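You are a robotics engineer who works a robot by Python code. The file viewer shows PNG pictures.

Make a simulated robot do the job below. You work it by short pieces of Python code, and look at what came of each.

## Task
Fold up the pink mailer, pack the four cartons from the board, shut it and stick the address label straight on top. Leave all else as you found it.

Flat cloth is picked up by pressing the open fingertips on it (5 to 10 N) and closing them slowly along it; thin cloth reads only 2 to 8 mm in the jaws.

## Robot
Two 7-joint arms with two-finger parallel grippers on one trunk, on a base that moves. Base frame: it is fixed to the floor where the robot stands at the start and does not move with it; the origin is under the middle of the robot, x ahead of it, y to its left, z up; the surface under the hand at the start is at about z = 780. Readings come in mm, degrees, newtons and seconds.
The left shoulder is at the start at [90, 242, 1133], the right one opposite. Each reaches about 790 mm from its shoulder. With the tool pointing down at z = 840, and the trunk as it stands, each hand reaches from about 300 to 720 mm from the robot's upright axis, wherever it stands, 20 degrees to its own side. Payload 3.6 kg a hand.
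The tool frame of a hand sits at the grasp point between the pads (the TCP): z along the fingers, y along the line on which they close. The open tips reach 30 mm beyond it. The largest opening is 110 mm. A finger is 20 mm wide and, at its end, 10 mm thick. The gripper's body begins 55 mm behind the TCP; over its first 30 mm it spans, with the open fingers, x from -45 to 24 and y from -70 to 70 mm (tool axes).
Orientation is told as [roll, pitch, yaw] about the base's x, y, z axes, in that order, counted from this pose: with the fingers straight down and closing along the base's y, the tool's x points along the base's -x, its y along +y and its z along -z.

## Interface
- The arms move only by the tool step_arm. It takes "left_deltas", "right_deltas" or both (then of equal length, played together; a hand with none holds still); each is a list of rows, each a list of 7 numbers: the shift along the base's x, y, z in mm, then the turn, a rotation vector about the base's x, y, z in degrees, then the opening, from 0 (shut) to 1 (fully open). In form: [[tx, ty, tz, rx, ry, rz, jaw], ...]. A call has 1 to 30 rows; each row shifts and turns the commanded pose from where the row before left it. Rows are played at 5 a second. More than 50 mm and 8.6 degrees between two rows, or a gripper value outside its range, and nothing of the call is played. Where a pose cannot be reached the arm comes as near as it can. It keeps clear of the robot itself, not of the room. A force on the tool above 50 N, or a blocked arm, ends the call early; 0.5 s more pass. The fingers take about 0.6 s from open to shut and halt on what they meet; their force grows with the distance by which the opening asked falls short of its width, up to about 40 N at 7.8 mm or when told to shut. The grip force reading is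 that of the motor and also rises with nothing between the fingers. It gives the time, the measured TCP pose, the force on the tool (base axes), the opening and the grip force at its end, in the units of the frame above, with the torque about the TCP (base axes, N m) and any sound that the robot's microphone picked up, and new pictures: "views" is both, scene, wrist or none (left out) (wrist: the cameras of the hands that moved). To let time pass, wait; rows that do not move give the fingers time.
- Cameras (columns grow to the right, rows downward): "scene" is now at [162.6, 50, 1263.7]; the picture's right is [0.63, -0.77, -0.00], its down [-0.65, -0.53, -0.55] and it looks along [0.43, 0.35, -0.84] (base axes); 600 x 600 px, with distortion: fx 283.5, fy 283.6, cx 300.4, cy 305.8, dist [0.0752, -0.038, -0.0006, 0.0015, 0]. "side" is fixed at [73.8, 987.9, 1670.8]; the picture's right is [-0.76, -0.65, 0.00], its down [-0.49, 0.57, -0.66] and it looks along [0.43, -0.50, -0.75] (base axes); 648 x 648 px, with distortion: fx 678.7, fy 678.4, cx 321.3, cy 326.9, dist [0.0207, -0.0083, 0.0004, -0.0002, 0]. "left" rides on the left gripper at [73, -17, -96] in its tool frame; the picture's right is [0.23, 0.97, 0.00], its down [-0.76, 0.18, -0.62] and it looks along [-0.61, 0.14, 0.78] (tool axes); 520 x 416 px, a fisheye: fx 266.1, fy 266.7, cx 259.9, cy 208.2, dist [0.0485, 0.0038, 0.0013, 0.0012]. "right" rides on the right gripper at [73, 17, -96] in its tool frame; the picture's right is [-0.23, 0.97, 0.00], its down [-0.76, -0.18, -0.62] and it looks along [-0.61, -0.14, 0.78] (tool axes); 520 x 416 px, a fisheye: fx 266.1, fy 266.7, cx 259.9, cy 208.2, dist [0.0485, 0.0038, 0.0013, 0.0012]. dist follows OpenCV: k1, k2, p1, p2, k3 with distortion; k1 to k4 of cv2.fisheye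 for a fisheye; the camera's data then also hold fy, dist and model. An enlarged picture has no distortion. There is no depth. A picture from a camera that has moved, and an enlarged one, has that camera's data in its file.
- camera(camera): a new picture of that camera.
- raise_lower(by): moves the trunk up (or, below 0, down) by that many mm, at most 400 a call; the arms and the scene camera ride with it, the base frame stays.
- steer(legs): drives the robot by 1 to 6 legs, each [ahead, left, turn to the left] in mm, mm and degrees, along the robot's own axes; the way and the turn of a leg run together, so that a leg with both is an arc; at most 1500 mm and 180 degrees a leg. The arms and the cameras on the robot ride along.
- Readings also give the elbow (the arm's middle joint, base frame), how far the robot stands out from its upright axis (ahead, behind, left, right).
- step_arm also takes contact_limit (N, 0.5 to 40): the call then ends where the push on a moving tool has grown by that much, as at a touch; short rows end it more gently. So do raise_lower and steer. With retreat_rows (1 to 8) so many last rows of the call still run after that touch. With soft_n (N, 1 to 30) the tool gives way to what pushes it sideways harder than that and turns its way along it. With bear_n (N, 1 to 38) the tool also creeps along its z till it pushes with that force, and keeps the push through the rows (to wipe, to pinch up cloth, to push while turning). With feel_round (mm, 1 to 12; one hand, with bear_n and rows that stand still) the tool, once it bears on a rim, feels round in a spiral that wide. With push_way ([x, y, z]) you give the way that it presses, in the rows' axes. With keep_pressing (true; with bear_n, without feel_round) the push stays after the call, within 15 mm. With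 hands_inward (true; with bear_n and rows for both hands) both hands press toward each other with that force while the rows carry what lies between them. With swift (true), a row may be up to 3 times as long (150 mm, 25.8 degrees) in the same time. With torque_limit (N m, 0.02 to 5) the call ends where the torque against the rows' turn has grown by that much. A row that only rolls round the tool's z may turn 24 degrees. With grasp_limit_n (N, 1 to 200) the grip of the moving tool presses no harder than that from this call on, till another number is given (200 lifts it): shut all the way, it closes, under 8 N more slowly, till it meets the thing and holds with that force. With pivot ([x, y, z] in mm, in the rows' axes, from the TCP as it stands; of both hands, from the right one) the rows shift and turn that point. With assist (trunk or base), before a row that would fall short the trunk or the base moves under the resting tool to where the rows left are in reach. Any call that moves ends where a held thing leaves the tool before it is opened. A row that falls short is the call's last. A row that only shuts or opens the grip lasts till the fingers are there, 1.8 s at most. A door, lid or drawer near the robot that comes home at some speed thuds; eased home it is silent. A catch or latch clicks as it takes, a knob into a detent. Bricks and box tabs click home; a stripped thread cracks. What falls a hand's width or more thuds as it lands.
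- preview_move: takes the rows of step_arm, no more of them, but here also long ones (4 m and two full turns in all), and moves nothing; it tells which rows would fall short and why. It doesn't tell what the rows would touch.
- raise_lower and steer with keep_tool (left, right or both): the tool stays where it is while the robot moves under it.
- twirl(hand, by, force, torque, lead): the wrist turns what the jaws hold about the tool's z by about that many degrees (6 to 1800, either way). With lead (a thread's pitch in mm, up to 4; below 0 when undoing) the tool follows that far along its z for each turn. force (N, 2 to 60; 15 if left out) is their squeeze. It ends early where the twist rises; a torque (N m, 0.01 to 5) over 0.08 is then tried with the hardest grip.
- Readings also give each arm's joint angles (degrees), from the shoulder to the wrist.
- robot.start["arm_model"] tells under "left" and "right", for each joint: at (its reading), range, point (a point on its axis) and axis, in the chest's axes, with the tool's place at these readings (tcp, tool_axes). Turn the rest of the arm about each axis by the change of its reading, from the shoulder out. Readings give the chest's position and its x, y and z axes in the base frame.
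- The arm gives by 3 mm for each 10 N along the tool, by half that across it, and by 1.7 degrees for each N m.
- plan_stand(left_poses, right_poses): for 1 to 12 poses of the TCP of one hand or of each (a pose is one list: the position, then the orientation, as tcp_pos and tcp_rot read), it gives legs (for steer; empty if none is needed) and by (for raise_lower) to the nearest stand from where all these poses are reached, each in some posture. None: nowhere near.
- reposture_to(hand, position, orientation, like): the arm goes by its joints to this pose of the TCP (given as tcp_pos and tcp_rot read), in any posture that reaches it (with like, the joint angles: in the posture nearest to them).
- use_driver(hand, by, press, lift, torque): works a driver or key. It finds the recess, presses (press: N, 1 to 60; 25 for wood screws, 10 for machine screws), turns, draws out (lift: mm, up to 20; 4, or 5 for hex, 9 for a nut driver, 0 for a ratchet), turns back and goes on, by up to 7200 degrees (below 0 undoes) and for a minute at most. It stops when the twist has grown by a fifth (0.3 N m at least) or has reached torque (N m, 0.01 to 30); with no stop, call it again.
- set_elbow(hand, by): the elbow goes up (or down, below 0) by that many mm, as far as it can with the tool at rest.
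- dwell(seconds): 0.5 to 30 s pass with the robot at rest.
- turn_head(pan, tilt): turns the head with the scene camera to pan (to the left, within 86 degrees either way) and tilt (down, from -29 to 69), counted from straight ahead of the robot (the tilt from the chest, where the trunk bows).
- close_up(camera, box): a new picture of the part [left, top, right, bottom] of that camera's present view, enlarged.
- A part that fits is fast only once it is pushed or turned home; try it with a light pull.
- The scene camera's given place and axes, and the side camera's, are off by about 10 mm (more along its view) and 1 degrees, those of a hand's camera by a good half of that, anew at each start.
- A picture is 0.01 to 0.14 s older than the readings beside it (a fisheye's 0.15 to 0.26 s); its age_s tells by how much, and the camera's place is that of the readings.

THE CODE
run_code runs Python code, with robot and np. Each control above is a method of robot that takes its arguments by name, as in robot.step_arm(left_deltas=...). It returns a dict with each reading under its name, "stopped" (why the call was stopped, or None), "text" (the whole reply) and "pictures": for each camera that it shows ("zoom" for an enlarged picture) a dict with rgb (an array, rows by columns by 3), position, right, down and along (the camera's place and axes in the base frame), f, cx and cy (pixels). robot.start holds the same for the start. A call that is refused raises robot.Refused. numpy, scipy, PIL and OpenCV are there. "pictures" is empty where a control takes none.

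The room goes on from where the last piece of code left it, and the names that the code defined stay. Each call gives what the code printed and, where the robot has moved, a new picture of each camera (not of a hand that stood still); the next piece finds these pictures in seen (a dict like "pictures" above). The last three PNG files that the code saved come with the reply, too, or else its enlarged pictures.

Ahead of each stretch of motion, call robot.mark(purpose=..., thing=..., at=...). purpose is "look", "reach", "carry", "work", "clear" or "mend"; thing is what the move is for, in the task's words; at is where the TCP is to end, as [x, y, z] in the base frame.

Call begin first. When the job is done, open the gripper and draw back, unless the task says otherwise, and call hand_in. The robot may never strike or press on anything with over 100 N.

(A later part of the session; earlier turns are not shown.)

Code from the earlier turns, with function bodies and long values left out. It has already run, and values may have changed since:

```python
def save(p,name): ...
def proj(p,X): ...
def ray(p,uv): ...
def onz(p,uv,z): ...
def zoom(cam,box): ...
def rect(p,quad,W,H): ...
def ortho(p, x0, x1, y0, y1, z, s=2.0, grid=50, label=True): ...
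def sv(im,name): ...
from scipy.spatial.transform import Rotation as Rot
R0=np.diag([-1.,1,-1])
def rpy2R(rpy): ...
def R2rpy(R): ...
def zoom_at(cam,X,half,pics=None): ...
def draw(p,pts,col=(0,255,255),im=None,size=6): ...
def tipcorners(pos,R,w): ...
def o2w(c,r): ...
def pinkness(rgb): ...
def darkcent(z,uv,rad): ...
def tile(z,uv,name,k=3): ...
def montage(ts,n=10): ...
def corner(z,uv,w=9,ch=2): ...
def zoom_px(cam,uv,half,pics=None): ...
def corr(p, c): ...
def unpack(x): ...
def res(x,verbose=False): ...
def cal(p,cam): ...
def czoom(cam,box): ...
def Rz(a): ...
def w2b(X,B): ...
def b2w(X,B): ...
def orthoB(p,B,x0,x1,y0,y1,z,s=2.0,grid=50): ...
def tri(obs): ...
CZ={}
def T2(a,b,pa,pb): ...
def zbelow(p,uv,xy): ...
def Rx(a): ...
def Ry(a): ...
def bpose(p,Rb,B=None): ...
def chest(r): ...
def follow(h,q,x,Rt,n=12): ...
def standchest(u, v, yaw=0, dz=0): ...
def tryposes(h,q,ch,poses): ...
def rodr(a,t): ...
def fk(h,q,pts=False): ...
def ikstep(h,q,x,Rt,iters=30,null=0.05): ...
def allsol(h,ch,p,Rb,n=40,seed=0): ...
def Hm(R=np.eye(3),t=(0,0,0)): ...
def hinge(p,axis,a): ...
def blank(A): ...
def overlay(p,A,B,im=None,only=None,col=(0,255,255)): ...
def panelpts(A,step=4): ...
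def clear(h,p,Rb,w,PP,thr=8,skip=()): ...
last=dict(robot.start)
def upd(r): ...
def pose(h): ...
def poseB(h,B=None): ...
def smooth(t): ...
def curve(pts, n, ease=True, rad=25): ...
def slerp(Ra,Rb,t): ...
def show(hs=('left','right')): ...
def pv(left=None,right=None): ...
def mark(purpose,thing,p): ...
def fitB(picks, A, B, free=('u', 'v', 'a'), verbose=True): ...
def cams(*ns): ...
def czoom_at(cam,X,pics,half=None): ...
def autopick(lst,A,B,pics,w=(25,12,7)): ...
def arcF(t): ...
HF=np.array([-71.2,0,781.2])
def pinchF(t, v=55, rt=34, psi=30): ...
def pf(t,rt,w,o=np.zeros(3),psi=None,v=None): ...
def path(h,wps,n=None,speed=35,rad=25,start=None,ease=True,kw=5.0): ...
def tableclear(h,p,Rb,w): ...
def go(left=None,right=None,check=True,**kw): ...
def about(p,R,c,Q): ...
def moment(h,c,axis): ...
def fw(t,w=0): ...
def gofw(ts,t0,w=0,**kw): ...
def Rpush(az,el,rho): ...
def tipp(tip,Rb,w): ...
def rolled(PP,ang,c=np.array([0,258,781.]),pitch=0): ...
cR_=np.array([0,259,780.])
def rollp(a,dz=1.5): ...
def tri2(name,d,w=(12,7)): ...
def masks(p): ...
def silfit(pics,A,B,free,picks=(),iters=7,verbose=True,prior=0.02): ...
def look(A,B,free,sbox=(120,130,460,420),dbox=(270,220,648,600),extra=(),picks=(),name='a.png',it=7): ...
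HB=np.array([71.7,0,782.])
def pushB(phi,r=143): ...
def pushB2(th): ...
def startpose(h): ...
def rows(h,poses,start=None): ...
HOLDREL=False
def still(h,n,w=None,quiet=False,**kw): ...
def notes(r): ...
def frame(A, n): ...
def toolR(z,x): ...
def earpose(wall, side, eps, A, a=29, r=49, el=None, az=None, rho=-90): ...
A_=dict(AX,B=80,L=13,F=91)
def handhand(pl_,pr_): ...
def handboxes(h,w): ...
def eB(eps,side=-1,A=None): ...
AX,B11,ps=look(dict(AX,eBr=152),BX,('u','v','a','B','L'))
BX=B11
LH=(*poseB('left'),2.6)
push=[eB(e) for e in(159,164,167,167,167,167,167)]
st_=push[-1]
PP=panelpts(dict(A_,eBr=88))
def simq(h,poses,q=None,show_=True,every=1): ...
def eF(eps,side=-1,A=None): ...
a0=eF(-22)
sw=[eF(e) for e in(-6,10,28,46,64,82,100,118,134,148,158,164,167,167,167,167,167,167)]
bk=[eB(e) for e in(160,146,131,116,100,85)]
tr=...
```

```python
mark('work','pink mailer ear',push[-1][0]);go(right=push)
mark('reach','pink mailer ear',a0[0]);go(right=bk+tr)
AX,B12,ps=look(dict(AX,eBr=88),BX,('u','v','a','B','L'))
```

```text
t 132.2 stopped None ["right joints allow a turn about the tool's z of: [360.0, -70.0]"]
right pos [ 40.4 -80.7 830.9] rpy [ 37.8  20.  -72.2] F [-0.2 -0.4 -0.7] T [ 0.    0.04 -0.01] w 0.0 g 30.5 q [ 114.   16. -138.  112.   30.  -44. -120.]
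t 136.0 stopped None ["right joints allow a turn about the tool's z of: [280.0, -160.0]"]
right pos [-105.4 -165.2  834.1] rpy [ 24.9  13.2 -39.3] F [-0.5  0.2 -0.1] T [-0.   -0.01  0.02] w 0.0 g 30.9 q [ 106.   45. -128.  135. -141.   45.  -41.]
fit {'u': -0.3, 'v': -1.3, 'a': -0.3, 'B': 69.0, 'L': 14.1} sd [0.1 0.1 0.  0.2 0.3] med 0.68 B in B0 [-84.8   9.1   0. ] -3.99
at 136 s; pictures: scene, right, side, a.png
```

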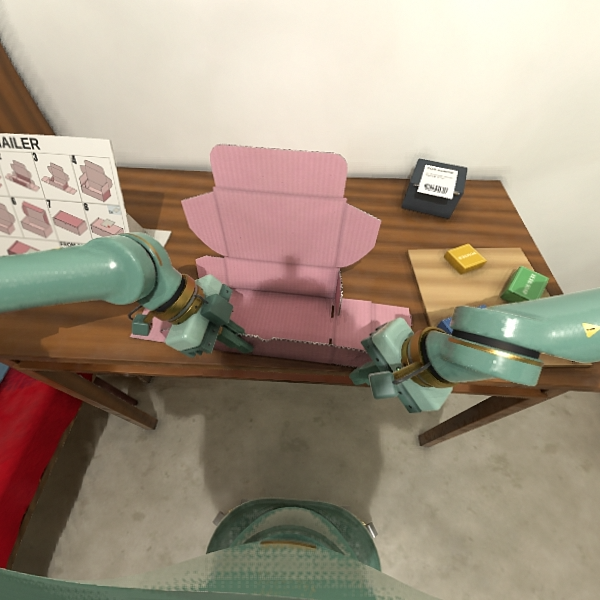

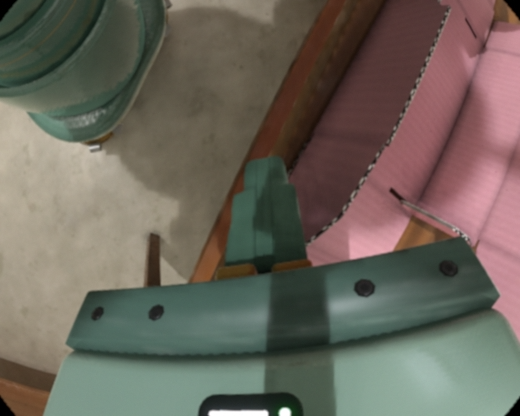

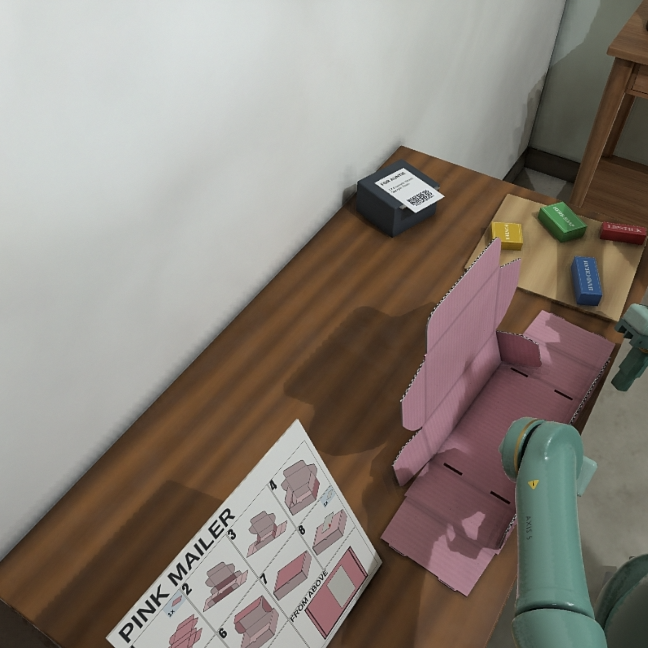

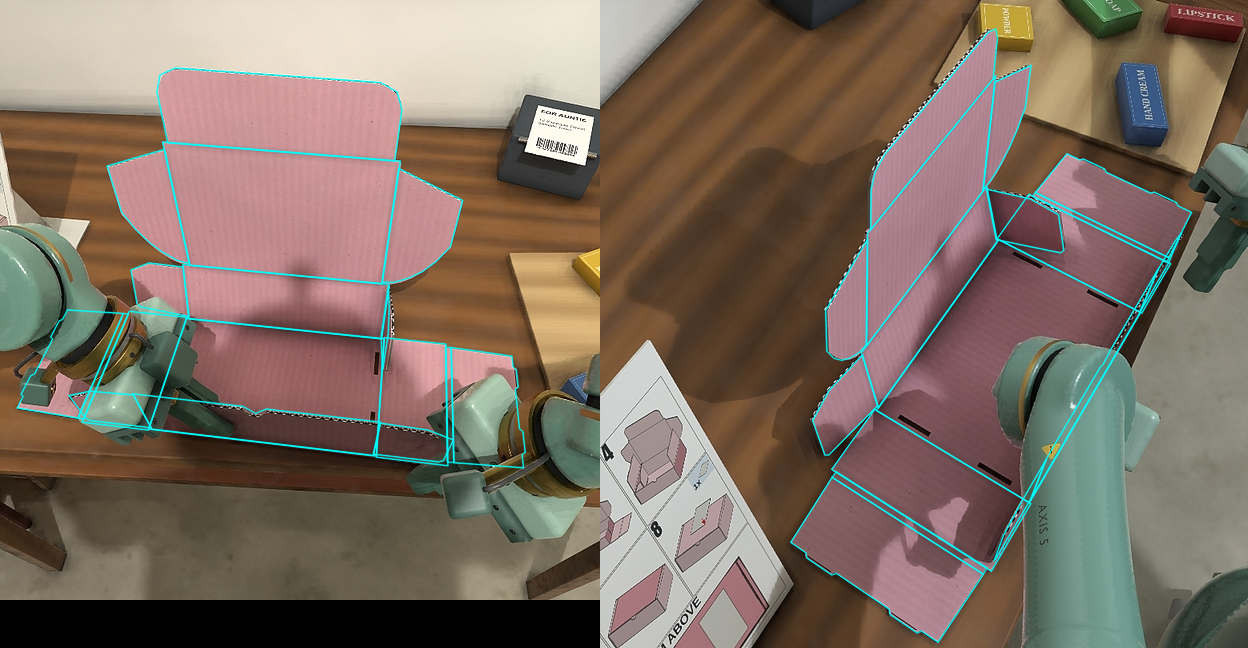

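```python
BX=B12
mark('work','pink mailer ear',sw[-1][0]);go(right=sw)
save(czoom('right',[110,20,410,280]),'b.png');show(['left'])
```

```text
t 139.8 stopped None ["right joints allow a turn about the tool's z of: [320.0, -60.0]"]
right pos [-43.3 -82.5 832.5] rpy [28.8 15.7 -8.1] F [1.1 0.5 0.5] T [ 0.01  0.02 -0.03] w 0.0 g 30.9 q [ 102.   29. -118.  107.  -86.   42. -110.]
left pos [-70.7  46.9 834.3] rpy [ -1.2 -34.2 -89.1] F [-0.7  0.1  6.8] T [ 0.05 -0.07  0.09] w 2.6 g 39.8 q [ 74.  51. -85. 118. 102. -63. -15.]
at 140 s; pictures: scene, right, side, b.png
```

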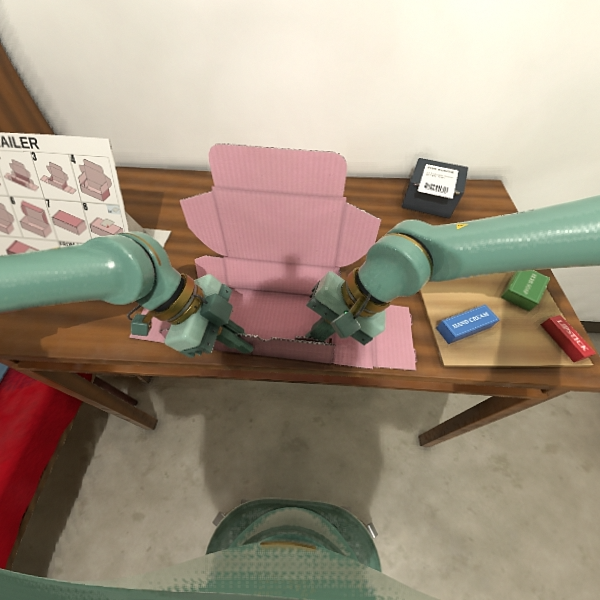

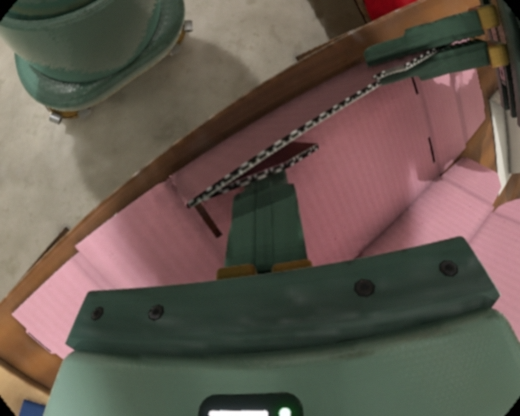

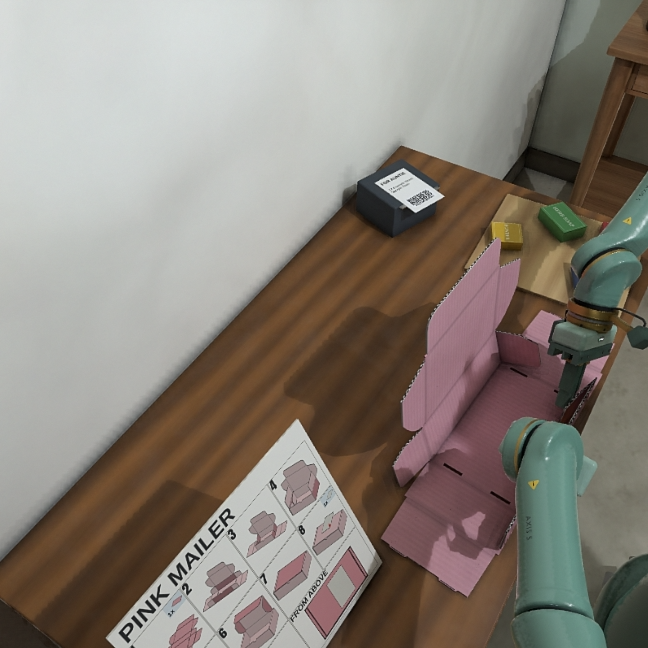

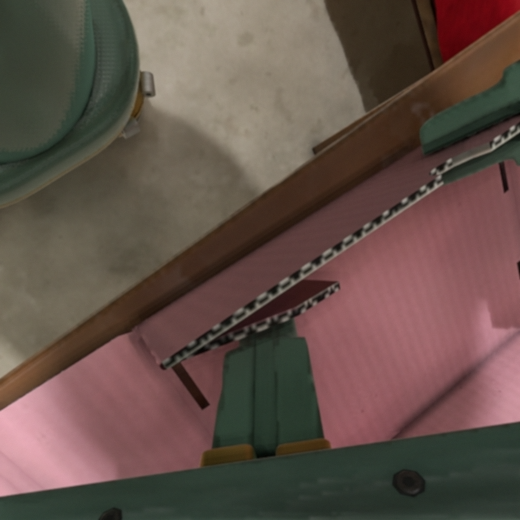

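```python
def behindB(th,side=-1):
    Rb=Rz(side*-12)@Rx(-side*62)@Rz(-side*-65);R=Rb@R0
    w=np.array([np.cos(np.radians(th)),0,np.sin(np.radians(th))]);n=np.array([w[2],0,-w[0]])
    return tipp(HB+50*w+(1.2+10*(abs(R[:,0]@n)+abs(R[:,1]@n)))*n+[0,97*side,0],Rb,0)
def sidepose(side,S,phi,u=0,tau=None,w=None,squeeze=0):
    s_=np.radians(S);f=np.radians(phi)
    if tau is None: tau=np.interp(S+phi,[30,90,180,215,250],[45,27,25,14,0])
    t=np.radians(tau);d=np.array([-np.sin(t),-np.cos(t)]);l=np.array([-np.cos(t),np.sin(t)])
    ang=lambda a:np.array([np.cos(a),np.sin(a)])
    P2=np.array([115.3,0])+69.2*ang(s_)+6.3*ang(s_+f/2);nrm=ang(s_+f-np.pi/2)
    C=P2+45*ang(s_+f)+1.15*nrm
    Cp=C-l*9*np.clip((-(l@nrm))*4,0,1)
    if w is None:
        w=np.interp(S+phi,[75,140],[0,55]) if phi<90 else max((116.6-Cp[0])/np.cos(t),0)
    c=Cp-w/2*l-30*d
    return (np.array([u,side*c[0],781.2+c[1]]),Rx(-side*tau),max(w-squeeze,0))
A_=dict(AX,B=80,L=13,F=90,eBr=90,eFr=90)
SW=[(s,0) for s in(12,20,30,42,54,66,78,88)]+[(90,f) for f in(8,22,36,50,64,78,90,102,114,126,138,150,160,170,178)]
for S,f in SW:
    a=sidepose(-1,S,f);PP=panelpts(dict(A_,Sr=S,Mr=f/2,Ir=f/2,B=80 if f<110 else 88),step=6)
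    print(S,f,a[0].round(0),round(a[2],1),clear('right',*a,PP,thr=7,skip=('Mr',)),handhand(LH,a)[0])
```

```text
12 0 [   0. -261.  820.] 0.0 [('Ir', 'tip+', -3.8), ('Ir', 'fin+', 2.0), ('Ir', 'tip-', -0.8), ('Ir', 'fin-', 1.9)] 1000000000.0
20 0 [   0. -257.  836.] 0.0 [('Ir', 'tip+', -4.9), ('Ir', 'fin+', 0.6), ('Ir', 'tip-', 2.0), ('Ir', 'fin-', 2.0)] 1000000000.0
30 0 [   0. -248.  855.] 0.0 [('Ir', 'tip+', -2.5), ('Ir', 'fin+', -0.5), ('Ir', 'tip-', 5.7), ('Ir', 'fin-', 5.7)] 1000000000.0
42 0 [   0. -232.  878.] 0.0 [('Ir', 'tip+', -0.4), ('Ir', 'fin+', -0.9)] 1000000000.0
54 0 [   0. -213.  896.] 0.0 [('Ir', 'tip+', 1.4), ('Ir', 'fin+', -0.9)] 1000000000.0
66 0 [   0. -190.  911.] 0.0 [('Ir', 'tip+', 1.7), ('Ir', 'fin+', 0.1)] 1000000000.0
78 0 [   0. -166.  919.] 2.5 [('Ir', 'tip+', 2.0), ('Ir', 'fin+', 3.2)] 189.1
88 0 [   0. -147.  921.] 11.0 [('Ir', 'tip+', 2.3), ('Ir', 'fin+', 5.7)] 172.3
90 8 [   0. -140.  920.] 19.5 [('Ir', 'tip+', 2.3)] 161.8
90 22 [   0. -134.  915.] 31.3 [('Ir', 'tip+', 2.1)] 151.1
90 36 [   0. -129.  907.] 43.2 [('Ir', 'tip+', 1.7)] 141.0
90 50 [   0. -125.  897.] 55.0 [('Ir', 'tip+', 1.2)] 130.2
90 64 [   0. -110.  892.] 55.0 [('Sr', 'tip-', 7.0), ('Ir', 'tip+', 0.4)] 115.6
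90 78 [   0. -105.  881.] 55.0 [('eBr', 'tip-', 6.9), ('Sr', 'tip-', 2.4), ('Ir', 'tip+', 1.1)] 107.7
90 90 [   0. -104.  871.] 56.0 [('eFr', 'tip-', 5.1), ('eBr', 'tip-', 5.5), ('Sr', 'tip-', 2.6), ('Ir', 'tip+', 1.6)] 102.9
90 102 [   0. -102.  864.] 54.1 [('eFr', 'tip-', 5.0), ('eBr', 'tip-', 5.1), ('Sr', 'tip-', 2.7), ('Ir', 'tip+', 1.8)] 98.8
90 114 [   0. -102.  858.] 50.5 [('T', 'wrist', 1.4), ('eFr', 'tip-', 5.0), ('eBr', 'tip-', 5.0), ('dr', 'back', -1.1), ('Sr', 'tip-', 2.5), ('Ir', 'tip+', 2.0)] 97.4
90 126 [   0. -102.  852.] 45.3 [('L', 'back', 4.1), ('T', 'neck', 5.6), ('T', 'wrist', -4.7), ('eFr', 'tip-', 5.0), ('eBr', 'tip-', 5.0), ('dr', 'back', -0.8), ('Sr', 'tip-', 2.0), ('Ir', 'tip+', 2.1)] 98.8
90 138 [   0. -102.  847.] 38.6 [('L', 'back', 3.1), ('L', 'wrist', 5.3), ('T', 'wrist', -9.2), ('eFr', 'tip-', 5.1), ('eBr', 'tip-', 5.0), ('dr', 'back', -0.2), ('Sr', 'tip-', 2.3), ('Sr', 'fin-', 5.1), ('Ir', 'tip+', 2.2)] 102.8
90 150 [   0. -103.  842.] 31.0 [('L', 'back', 3.9), ('L', 'wrist', 1.2), ('T', 'wrist', -10.5), ('eFr', 'tip-', 5.0), ('eFr', 'fin-', 6.5), ('eBr', 'tip-', 5.0), ('eBr', 'fin-', 6.5), ('dr', 'back', 1.3), ('Sr', 'tip-', 1.8), ('Sr', 'fin-', 3.4), ('Ir', 'tip+', 2.2)] 99.6
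90 160 [   0. -105.  840.] 24.0 [('L', 'back', 4.8), ('L', 'wrist', 1.2), ('T', 'wrist', -10.6), ('eFr', 'tip-', 5.0), ('eFr', 'fin-', 5.0), ('eBr', 'tip-', 5.0), ('eBr', 'fin-', 5.0), ('dr', 'back', 2.3), ('dr', 'wrist', 4.3), ('Sr', 'tip-', 1.7), ('Sr', 'fin-', 1.7), ('Ir', 'tip+', 2.2)] 96.2
90 170 [   0. -108.  837.] 16.5 [('L', 'back', 5.2), ('L', 'wrist', 1.2), ('T', 'wrist', -10.6), ('eFr', 'tip-', 5.0), ('eFr', 'fin-', 5.0), ('eBr', 'tip-', 5.0), ('eBr', 'fin-', 5.0), ('dr', 'back', 2.2), ('dr', 'wrist', 2.6), ('Sr', 'tip-', 1.7), ('Sr', 'fin-', 1.7), ('Ir', 'tip+', 2.0), ('Ir', 'fin+', 5.2)] 100.0
90 178 [   0. -111.  836.] 10.3 [('L', 'back', 5.5), ('L', 'wrist', 1.2), ('T', 'wrist', -10.6), ('eFr', 'tip+', 5.3), ('eFr', 'fin+', 5.3), ('eFr', 'tip-', 5.0), ('eFr', 'fin-', 5.0), ('eBr', 'tip+', 5.3), ('eBr', 'fin+', 5.3), ('eBr', 'tip-', 5.0), ('eBr', 'fin-', 5.0), ('dr', 'back', 2.2), ('dr', 'wrist', 2.5), ('Sr', 'tip-', 1.7), ('Sr', 'fin-', 1.7), ('Ir', 'tip+', 1.7), ('Ir', 'fin+', 2.3)] 103.2
at 140 s; pictures: none, as the robot has not moved
```

```python
def sidepose(side,S,phi,u=-14,tau=None,w=None,squeeze=0,ft=None):
    s_=np.radians(S);f=np.radians(phi)
    if tau is None: tau=np.interp(S+phi,[30,90,180,215,250],[46,27,25,14,0])
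    if ft is None: ft=np.interp(S+phi,[40,170],[4,14])
    t=np.radians(tau);d=np.array([-np.sin(t),-np.cos(t)]);l=np.array([-np.cos(t),np.sin(t)])
    ang=lambda a:np.array([np.cos(a),np.sin(a)])
    P2=np.array([115.3,0])+69.2*ang(s_)+6.3*ang(s_+f/2);nrm=ang(s_+f-np.pi/2)
    C=P2+np.interp(S+phi,[90,170],[50,46])*ang(s_+f)+1.15*nrm
    Cp=C-l*9*np.clip((-(l@nrm))*4,0,1)
    if w is None:
        w=np.interp(S+phi,[75,140],[0,56]) if phi<90 else max((116.6-Cp[0])/np.cos(t),0)
    c=Cp-w/2*l-10*np.sin(np.radians(ft))*d
    return tipp([u,side*c[0],781.2+c[1]],Rx(-side*tau)@Ry(-ft),max(w-squeeze,0))
for S,f in SW[::3]+SW[-1:]:
    a=sidepose(-1,S,f);PP=panelpts(dict(A_,F=86,Sr=S,Mr=f/2,Ir=f/2,B=80 if f<100 else 90),step=6)
    print(S,f,a[0].round(0),round(a[2],1),clear('right',*a,PP,thr=12,skip=('Mr','eFr','eBr')),handhand(LH,a)[0])
bk=[eF(e) for e in(160,147,132,116,100,86)]
b0=behindB(60);dd=(b0[1]@R0)[:,2]
tr=path('right',[((-5,-178,850),Rpush(-2,50,-38),0),((60,-205,850),Rpush(-8,36,-55),0),(b0[0]-45*dd+[4,0,-8],b0[1],0),b0],start=bk[-1],rad=25,n=9)
PP=panelpts(dict(AX,eBr=85,eFr=85,F=90))
for a in tr: print(a[0].round(0),clear('right',*a,PP,thr=12),tableclear('right',*a))
for th in(70,80,91):print(th,clear('right',*behindB(th),panelpts(dict(AX,B=th,eBr=85,eFr=85,F=90)),thr=12))
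pv(right=bk+tr+[behindB(91),behindB(70)]+[sidepose(-1,S,f) for S,f in SW[::2]])
```

```text
12 0 [ -16. -267.  821.] 0.0 [('Ir', 'tip+', -4.1), ('Ir', 'fin+', 3.1), ('Ir', 'tip-', 0.9), ('Ir', 'fin-', 3.2)] 1000000000.0
42 0 [ -16. -237.  881.] 0.0 [('Ir', 'tip+', -0.5), ('Ir', 'fin+', 0.8), ('Ir', 'tip-', 9.3), ('Ir', 'fin-', 9.3)] 1000000000.0
78 0 [ -18. -167.  925.] 2.6 [('Ir', 'tip+', 1.8), ('Ir', 'fin+', 3.3)] 189.1
90 22 [ -19. -133.  919.] 31.9 [('Ir', 'tip+', 1.2)] 146.5
90 64 [ -21. -109.  893.] 56.0 [('Sr', 'tip-', 6.4), ('Ir', 'tip+', 1.1), ('Ir', 'tip-', 10.1)] 110.0
90 102 [ -21. -102.  865.] 55.2 [('Sr', 'tip-', 2.4), ('Sr', 'fin-', 9.8), ('Ir', 'tip+', 2.0)] 91.7
90 138 [ -21. -102.  847.] 39.3 [('Sr', 'tip-', 2.0), ('Sr', 'fin-', 5.2), ('Ir', 'tip+', 2.1)] 96.2
90 170 [ -21. -108.  837.] 16.7 [('Sr', 'tip-', 1.7), ('Sr', 'fin-', 1.7), ('Ir', 'tip+', 2.1), ('Ir', 'fin+', 5.3), ('Ir', 'tip-', 10.6), ('Ir', 'fin-', 7.2)] 96.6
90 178 [ -21. -111.  836.] 10.4 [('Sr', 'tip+', 8.7), ('Sr', 'fin+', 8.7), ('Sr', 'tip-', 1.7), ('Sr', 'fin-', 1.7), ('Ir', 'tip+', 1.7), ('Ir', 'fin+', 2.3), ('Ir', 'tip-', 8.0), ('Ir', 'fin-', 7.2)] 98.7
[ -17. -155.  838.] [('eFr', 'tip+', 10.6)] (np.float64(25.7), 'tip-')
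[  -6. -172.  846.] [] (np.float64(34.0), 'tip-')
[  10. -184.  850.] [] (np.float64(38.1), 'tip-')
[  33. -194.  850.] [] (np.float64(39.2), 'tip-')
[  59. -199.  850.] [] (np.float64(40.4), 'tip-')
[  92. -185.  848.] [] (np.float64(39.9), 'tip-')
[ 118. -166.  845.] [] (np.float64(39.0), 'tip-')
[ 121. -141.  838.] [('dr', 'cam', 11.6)] (np.float64(32.0), 'tip-')
[ 115. -123.  832.] [('B', 'tip-', 9.1), ('B', 'fin-', 7.7), ('eBr', 'tip-', 8.8), ('eBr', 'fin-', 8.1), ('dr', 'cam', -7.9)] (np.float64(25.9), 'tip-')
70 [('B', 'tip+', 8.5), ('B', 'fin+', 7.9), ('B', 'tip-', 2.0), ('B', 'fin-', 3.9), ('L', 'tip+', 10.7), ('L', 'fin+', 11.2), ('L', 'tip-', 10.6), ('L', 'fin-', 11.2), ('eBr', 'tip+', 8.3), ('eBr', 'fin+', 7.6), ('eBr', 'tip-', 1.7), ('eBr', 'fin-', 4.5), ('dr', 'cam', -6.0), ('dr', 'fin+', 11.1), ('dr', 'fin-', 10.3)]
80 [('B', 'tip+', 9.5), ('B', 'fin+', 10.9), ('B', 'tip-', 2.1), ('B', 'fin-', 4.9), ('L', 'tip-', 11.1), ('eBr', 'tip+', 11.0), ('eBr', 'fin+', 10.7), ('eBr', 'tip-', 3.0), ('eBr', 'fin-', 5.4), ('dr', 'cam', -0.5), ('dr', 'fin-', 11.0)]
91 [('B', 'tip+', 10.3), ('B', 'tip-', 2.2), ('B', 'fin-', 5.7), ('L', 'tip-', 10.6), ('eBr', 'tip-', 4.3), ('eBr', 'fin-', 6.2), ('dr', 'fin-', 10.6)]
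preview 29 every row is in reach
at 140 s; pictures: scene, side
```

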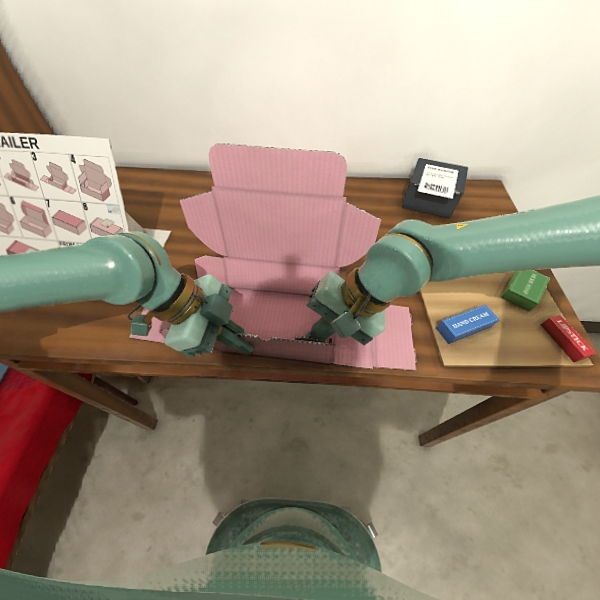

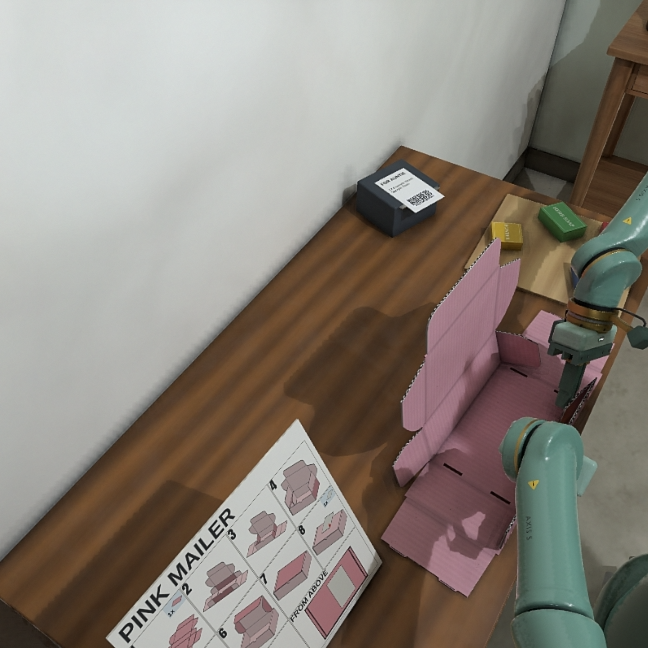

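```python
def behindB(th,side=-1,el=20,rho=-32):
    Rb=Rz(side*-10)@Rx(-side*(90-el))@Rz(-side*rho);R=Rb@R0
    w=np.array([np.cos(np.radians(th)),0,np.sin(np.radians(th))]);n=np.array([w[2],0,-w[0]])
    return tipp(HB+53*w+(1.2+10*(abs(R[:,0]@n)+abs(R[:,1]@n)))*n+[0,100*side,0],Rb,0)
b0=behindB(59);dd=(b0[1]@R0)[:,2]
tr=path('right',[((-5,-178,850),Rpush(-2,48,-33),0),((60,-205,850),Rpush(-6,32,-32),0),(b0[0]-45*dd+[4,0,-4],b0[1],0),b0],start=bk[-1],rad=25,n=9)
ok=True
for a in tr: 
    c=clear('right',*a,PP,thr=12);print(a[0].round(0),c,tableclear('right',*a));ok&=all(x[2]>3 for x in c)
for th in(70,80,91):
    c=clear('right',*behindB(th),panelpts(dict(AX,B=th,eBr=85,eFr=85,F=90)),thr=12,skip=('B','eBr'));print(th,c);ok&=all(x[2]>3 for x in c)
pv(right=bk+tr+[behindB(91),behindB(70)]+[sidepose(-1,S,f) for S,f in SW[::2]]);print(ok)
```

```text
[ -16. -155.  839.] [('eFr', 'tip+', 11.0)] (np.float64(26.1), 'tip-')
[  -5. -173.  847.] [] (np.float64(34.9), 'tip-')
[  12. -185.  850.] [] (np.float64(39.0), 'tip-')
[  38. -196.  850.] [] (np.float64(40.6), 'tip-')
[  66. -199.  849.] [] (np.float64(41.6), 'tip-')
[  97. -185.  846.] [] (np.float64(32.7), 'rail')
[ 118. -169.  843.] [] (np.float64(22.4), 'rail')
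[ 118. -145.  837.] [] (np.float64(16.2), 'rail')
[ 114. -128.  832.] [('B', 'tip+', 11.0), ('B', 'tip-', 9.6), ('eBr', 'tip+', 11.0), ('eBr', 'tip-', 9.4)] (np.float64(11.5), 'rail')
70 [('L', 'tip+', 5.9), ('dr', 'tip+', 7.6), ('dr', 'fin+', 7.6)]
80 [('L', 'tip+', 9.0), ('L', 'tip-', 12.0), ('dr', 'tip+', 10.4), ('dr', 'fin+', 11.5)]
91 [('L', 'tip+', 11.2), ('L', 'tip-', 11.9)]
preview 29 right hand would fall short: row 13, 14, 15 (row 13: joint 7 at its end (1 is at the shoulder); short by 15.0 mm and 3.0 degrees; another posture of the arm reaches the last pose; with assist the robot looks for a place from which the rows are in reach)
True
at 140 s; pictures: scene, side
```

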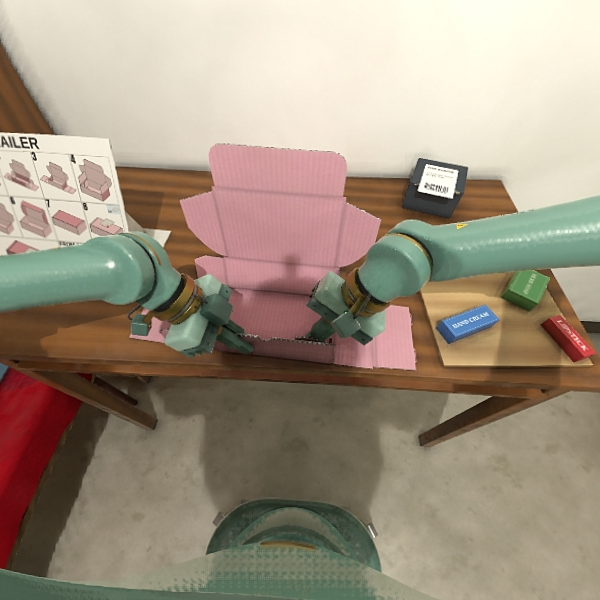

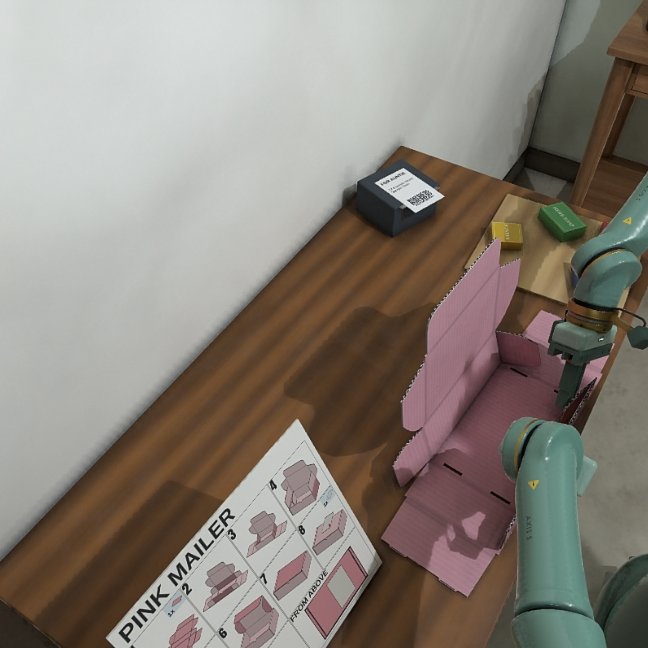

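```python
PPs={th:panelpts(dict(AX,B=max(th,69),eBr=85,eFr=85,F=90),step=6) for th in(59,70,80,91)}
for el in(14,20,26):
    for rho in(-55,-70,-85):
        m=min([c[2] for th in PPs for c in clear('right',*behindB(th,el=el,rho=rho),PPs[th],thr=40,skip=('B','eBr')) if c[1][:3] not in('tip','fin')]+[40])
        print(el,rho,m,tableclear('right',*behindB(59,el=el,rho=rho)))
```

```text
14 -55 19.9 (np.float64(8.5), 'rail')
14 -70 20.4 (np.float64(13.6), 'back')
14 -85 24.4 (np.float64(16.7), 'back')
20 -55 12.8 (np.float64(18.7), 'rail')
20 -70 10.9 (np.float64(25.4), 'back')
20 -85 11.3 (np.float64(28.4), 'back')
26 -55 0.5 (np.float64(27.4), 'tip-')
26 -70 -1.4 (np.float64(27.9), 'tip-')
26 -85 4.0 (np.float64(29.7), 'tip-')
at 140 s; pictures: none, as the robot has not moved
```

```python
bb=lambda th:behindB(th,el=18,rho=-68)
b0=bb(59);dd=(b0[1]@R0)[:,2]
tr=path('right',[((-5,-178,850),Rpush(-2,48,-38),0),((60,-205,850),Rpush(-6,32,-54),0),(b0[0]-45*dd+[4,0,-4],b0[1],0),b0],start=bk[-1],rad=25,n=9)
pr=bk+tr+[bb(t) for t in(66,74,82,88,91,91,91)]
print([min([c[2] for c in clear('right',*a,PP,thr=30)]+[30]) for a in tr])
pl0,Rl0=startpose('left')
pl=[(*about(pl0,Rl0,HF,Ry(-4.5*min(1,i/8))),0) for i in range(1,len(pr)+1)]
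mark('work','pink mailer back wall',pr[-1][0])
go(right=pr,left=pl)
AX,B13,ps=look(dict(AX,B=90,F=87,eFr=85,eBr=85),BX,('u','v','a','B','L','F'))
```

```text
[9.6, 22.5, 30, 30, 30, 30, 27.4, 29.0, 15.4, 10.7]
t 144.5 stopped None ["left joints allow a turn about the tool's z of: [160.0, -180.0]", "right joints allow a turn about the tool's z of: [350.0, -30.0]"]
left pos [-75.6  45.7 833. ] rpy [  4.  -34.2 -92.4] F [-0.6 -0.1  0.4] T [ 0.03 -0.   -0.03] w 2.6 g 39.8 q [ 72.  52. -85. 122.  95. -61. -14.]
right pos [  88.9 -129.4  844.6] rpy [ 48.9  61.6 -27.2] F [-0.4  0.5  0.8] T [ 0.01 -0.    0.  ] w 0.0 g 30.2 q [  77.   34.  -93.   66.  -38.   67. -146.]
fit {'u': -0.9, 'v': -0.7, 'a': -0.4, 'B': 91.1, 'L': 11.3, 'F': 88.3} sd [0.1 0.1 0.  0.2 0.2 0.2] med 0.78 B in B0 [-85.8   8.5   0. ] -4.36
at 145 s; pictures: scene, right, left, side, a.png
```

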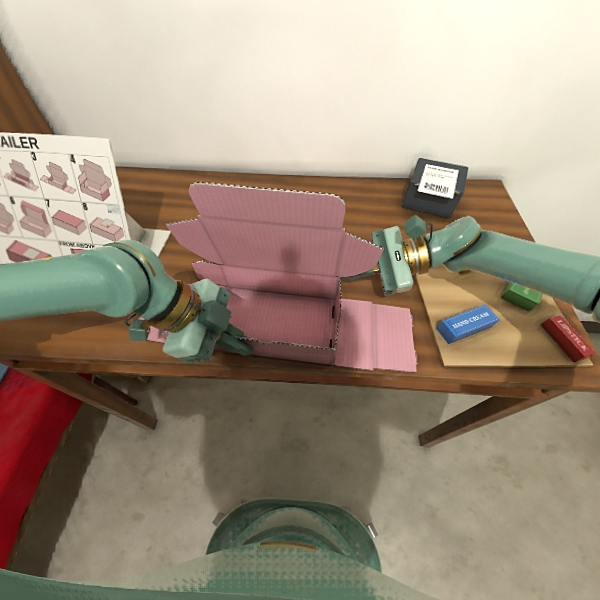

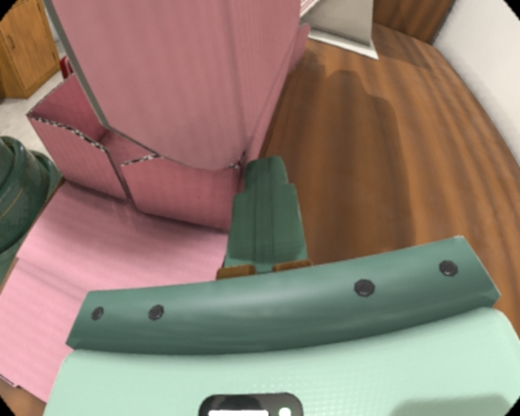

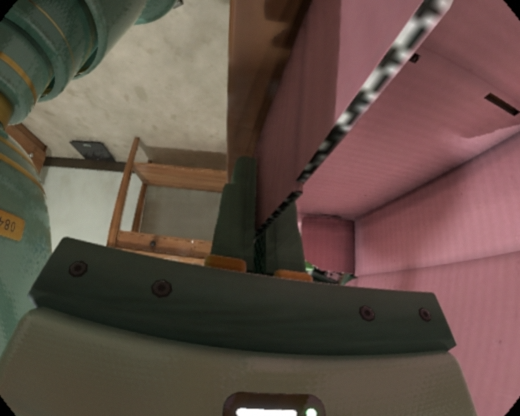

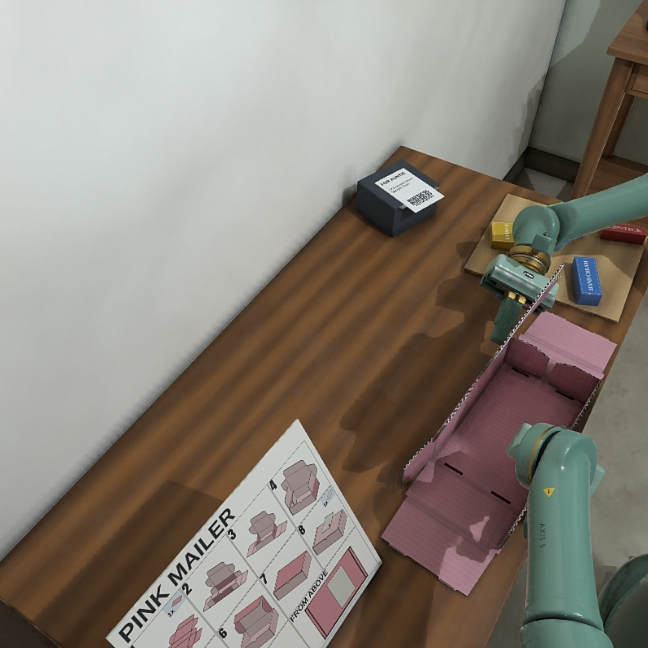

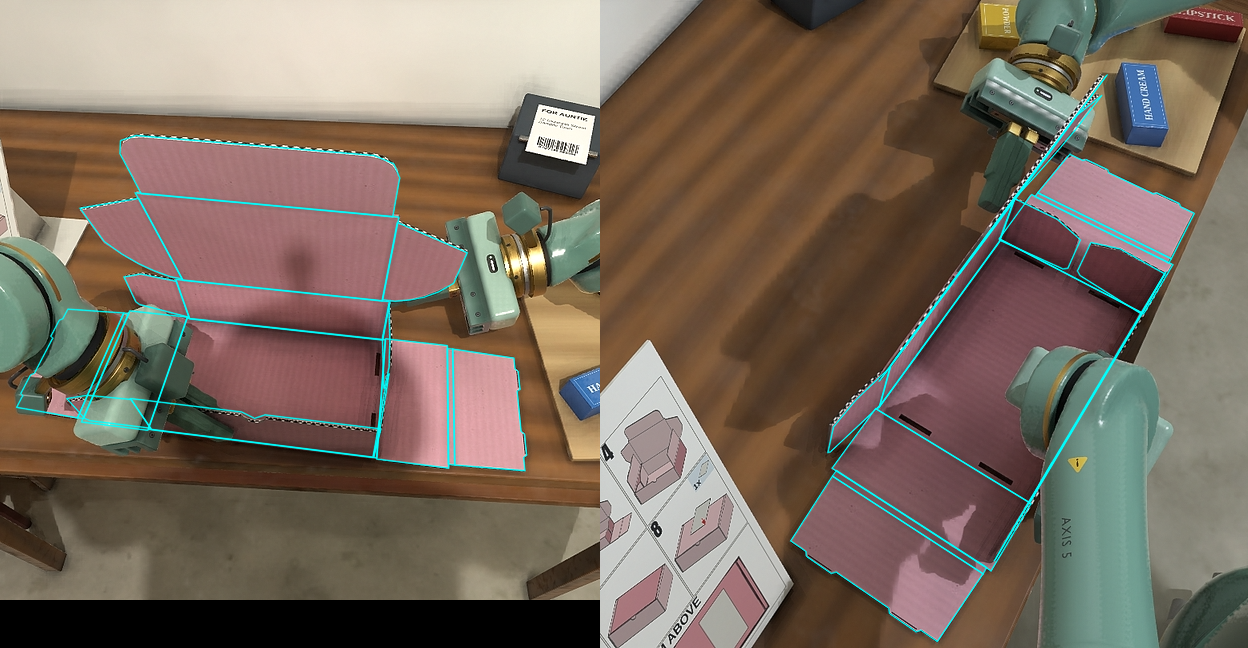

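```python
BX=B13
upd(robot.dwell(seconds=20));show()
z=czoom('scene',[290,275,390,375]);z2=czoom('side',[500,320,608,428])
im=overlay(z,dict(AX,eBr=90,eFr=90),BX,only=('eBr','eFr'));im2=overlay(z2,dict(AX,eBr=90,eFr=90),BX,only=('eBr','eFr'))
sv(np.hstack([np.pad(im,((0,48),(0,0),(0,0))),im2]),'a.png')
```

```text
left pos [-74.9  45.9 832.9] rpy [  4.  -34.3 -92. ] F [-1.2  0.3  2. ] T [ 0.15 -0.01  0.07] w 2.6 g 40.0 q [ 72.  52. -85. 122.  95. -61. -14.]
right pos [  90.7 -128.2  844.4] rpy [ 48.9  61.6 -26.9] F [ 0.5 -0.4 -0.2] T [-0.   -0.01  0.01] w 0.0 g 31.1 q [  77.   33.  -93.   66.  -38.   67. -146.]
at 165 s; pictures: scene, side, a.png
```

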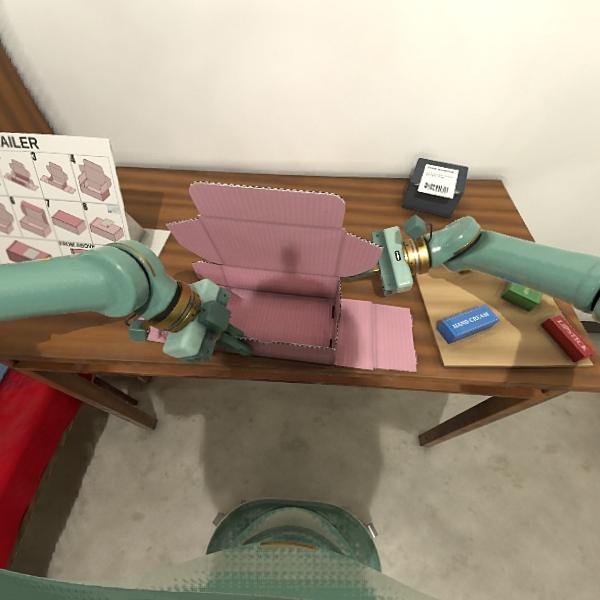

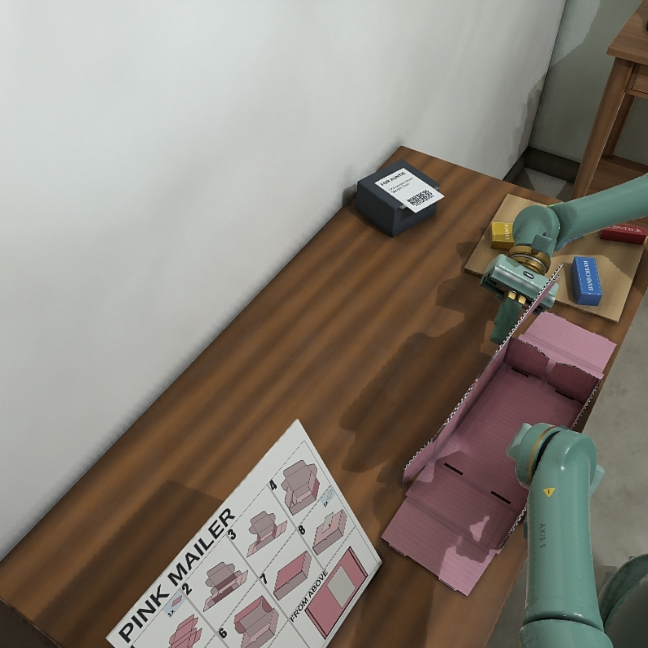

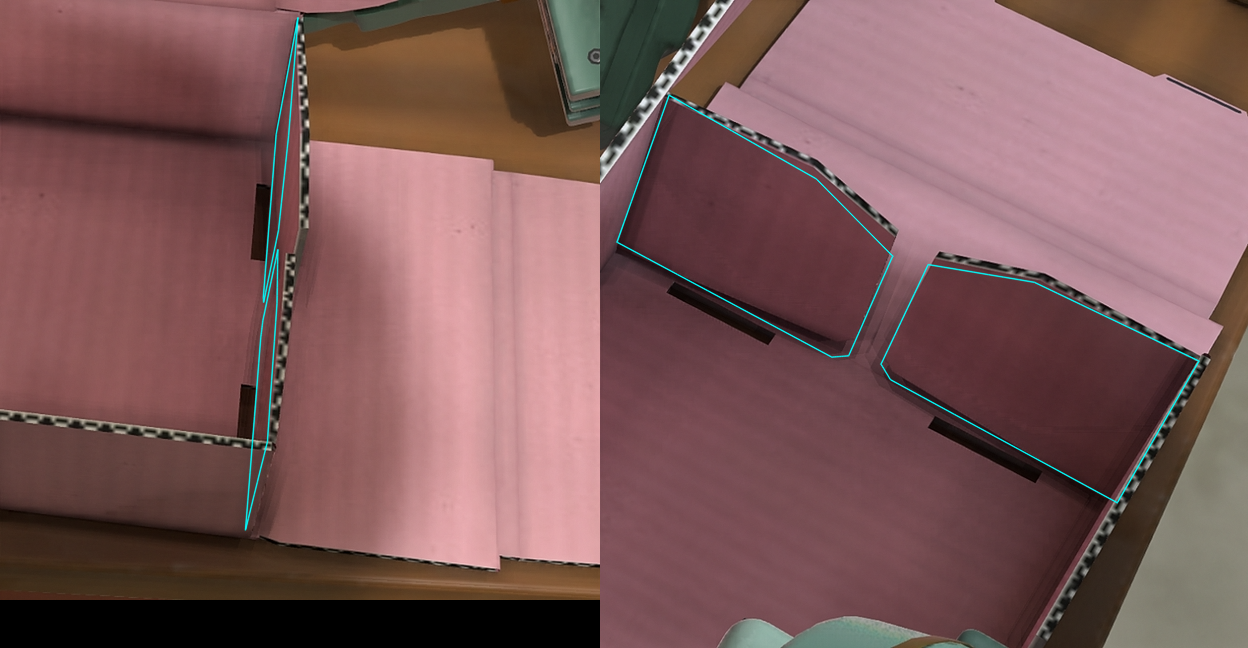

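```python
CART={'cream':onz(CZ['cream'],[(104,185),(499,227),(510,393),(96,346)],814.5),'lip':onz(CZ['lip'],[(235,61),(348,88),(397,560),(268,527)],808.8),
      'pow':onz(CZ['pow'],[(189,188),(386,205),(417,392),(210,371)],806),'soap':onz(CZ['soap'],[(118,245),(385,114),(534,320),(260,472)],811.5)}
def cartpts():
    out={}
    for k,c in CART.items():
        c=w2b(c,BX);s,t=np.meshgrid(np.linspace(0,1,15),np.linspace(0,1,15));s=s.ravel()[:,None];t=t.ravel()[:,None]
        out[k]=c[0]*(1-s)*(1-t)+c[1]*s*(1-t)+c[2]*s*t+c[3]*(1-s)*t
    return out
CP=cartpts();print({k:w2b(v,BX).round(0).tolist() for k,v in CART.items()})
A_=dict(AX,B=80,L=11,F=87,eBr=83,eFr=88);PP0=panelpts(A_,step=5)
ins=sidepose(-1,21.5,0);tipi=ins[0]+30*(ins[1]@R0)[:,2];print(tipi)
p,R=poseB('right')
pr1=path('right',[(p+[22,-40,4],R,0),tipp((85,-280,850),slerp(R,ins[1],0.5),0),tipp((-14,-280,846),ins[1],0)],rad=35,n=12)
pr2=path('right',[tipp((-14,-262,834),ins[1],0),ins],start=pr1[-1],rad=12,n=4)
pP,RP_=startpose('left');ROLL=10.0
ra=[ROLL*smooth(np.clip((i-6)/6,0,1)) for i in range(1,len(pr1)+1)]+[ROLL]*len(pr2)
for a,r_ in zip(pr1+pr2,ra): print(round(r_,1),a[0].round(0),clear('right',*a,rolled(PP0,-r_),thr=14),clear('right',*a,CP,thr=16))
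pv(right=pr1+pr2,left=[rollp(r_,dz=1.0*r_/ROLL) for r_ in ra])
```

```text
{'cream': [[25.0, -299.0, 814.0], [71.0, -381.0, 814.0], [41.0, -399.0, 814.0], [-6.0, -317.0, 814.0]], 'lip': [[59.0, -487.0, 809.0], [69.0, -509.0, 809.0], [-2.0, -540.0, 809.0], [-12.0, -518.0, 809.0]], 'pow': [[213.0, -339.0, 806.0], [241.0, -387.0, 806.0], [193.0, -415.0, 806.0], [166.0, -367.0, 806.0]], 'soap': [[114.0, -432.0, 812.0], [182.0, -475.0, 812.0], [154.0, -518.0, 812.0], [87.0, -476.0, 812.0]]}
[ -14.   -239.24  820.14]
0.0 [ 100. -146.  846.] [('B', 'tip+', 9.1), ('B', 'tip-', 6.1), ('eBr', 'tip+', 9.2), ('eBr', 'tip-', 6.8), ('dr', 'tip+', 13.1), ('dr', 'tip-', 12.5)] []
0.0 [ 109. -172.  849.] [] []
0.0 [ 109. -190.  851.] [] []
0.0 [ 104. -219.  855.] [] []
0.0 [  98. -251.  859.] [] []
0.0 [  92. -281.  863.] [] []
0.7 [  78. -298.  866.] [] []
2.6 [  56. -304.  866.] [] []
5.0 [  33. -303.  867.] [] []
7.4 [  13. -302.  867.] [] []
9.3 [  -4. -302.  867.] [] []
10.0 [ -16. -302.  867.] [] []
10.0 [ -16. -293.  861.] [] []
10.0 [ -16. -281.  854.] [] []
10.0 [ -16. -269.  846.] [] []
10.0 [ -16. -261.  841.] [('Ir', 'fin+', 13.5)] []
preview 16 every row is in reach
at 165 s; pictures: scene, side
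```

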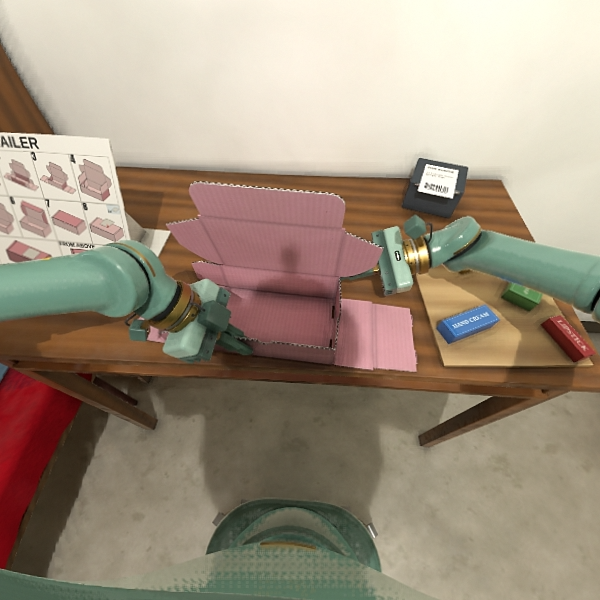

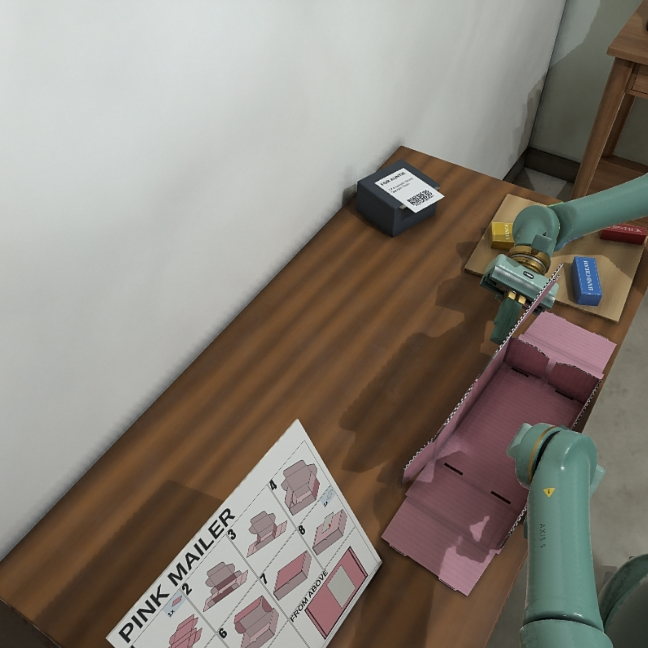

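```python
import inspect
print(HOLDREL, cR_, pP)
A2,B2,ps=look(AX,BX,[])
```

```text
False [  0. 259. 780.] [-74.9  45.9 832.9]
at 165 s; pictures: a.png
```

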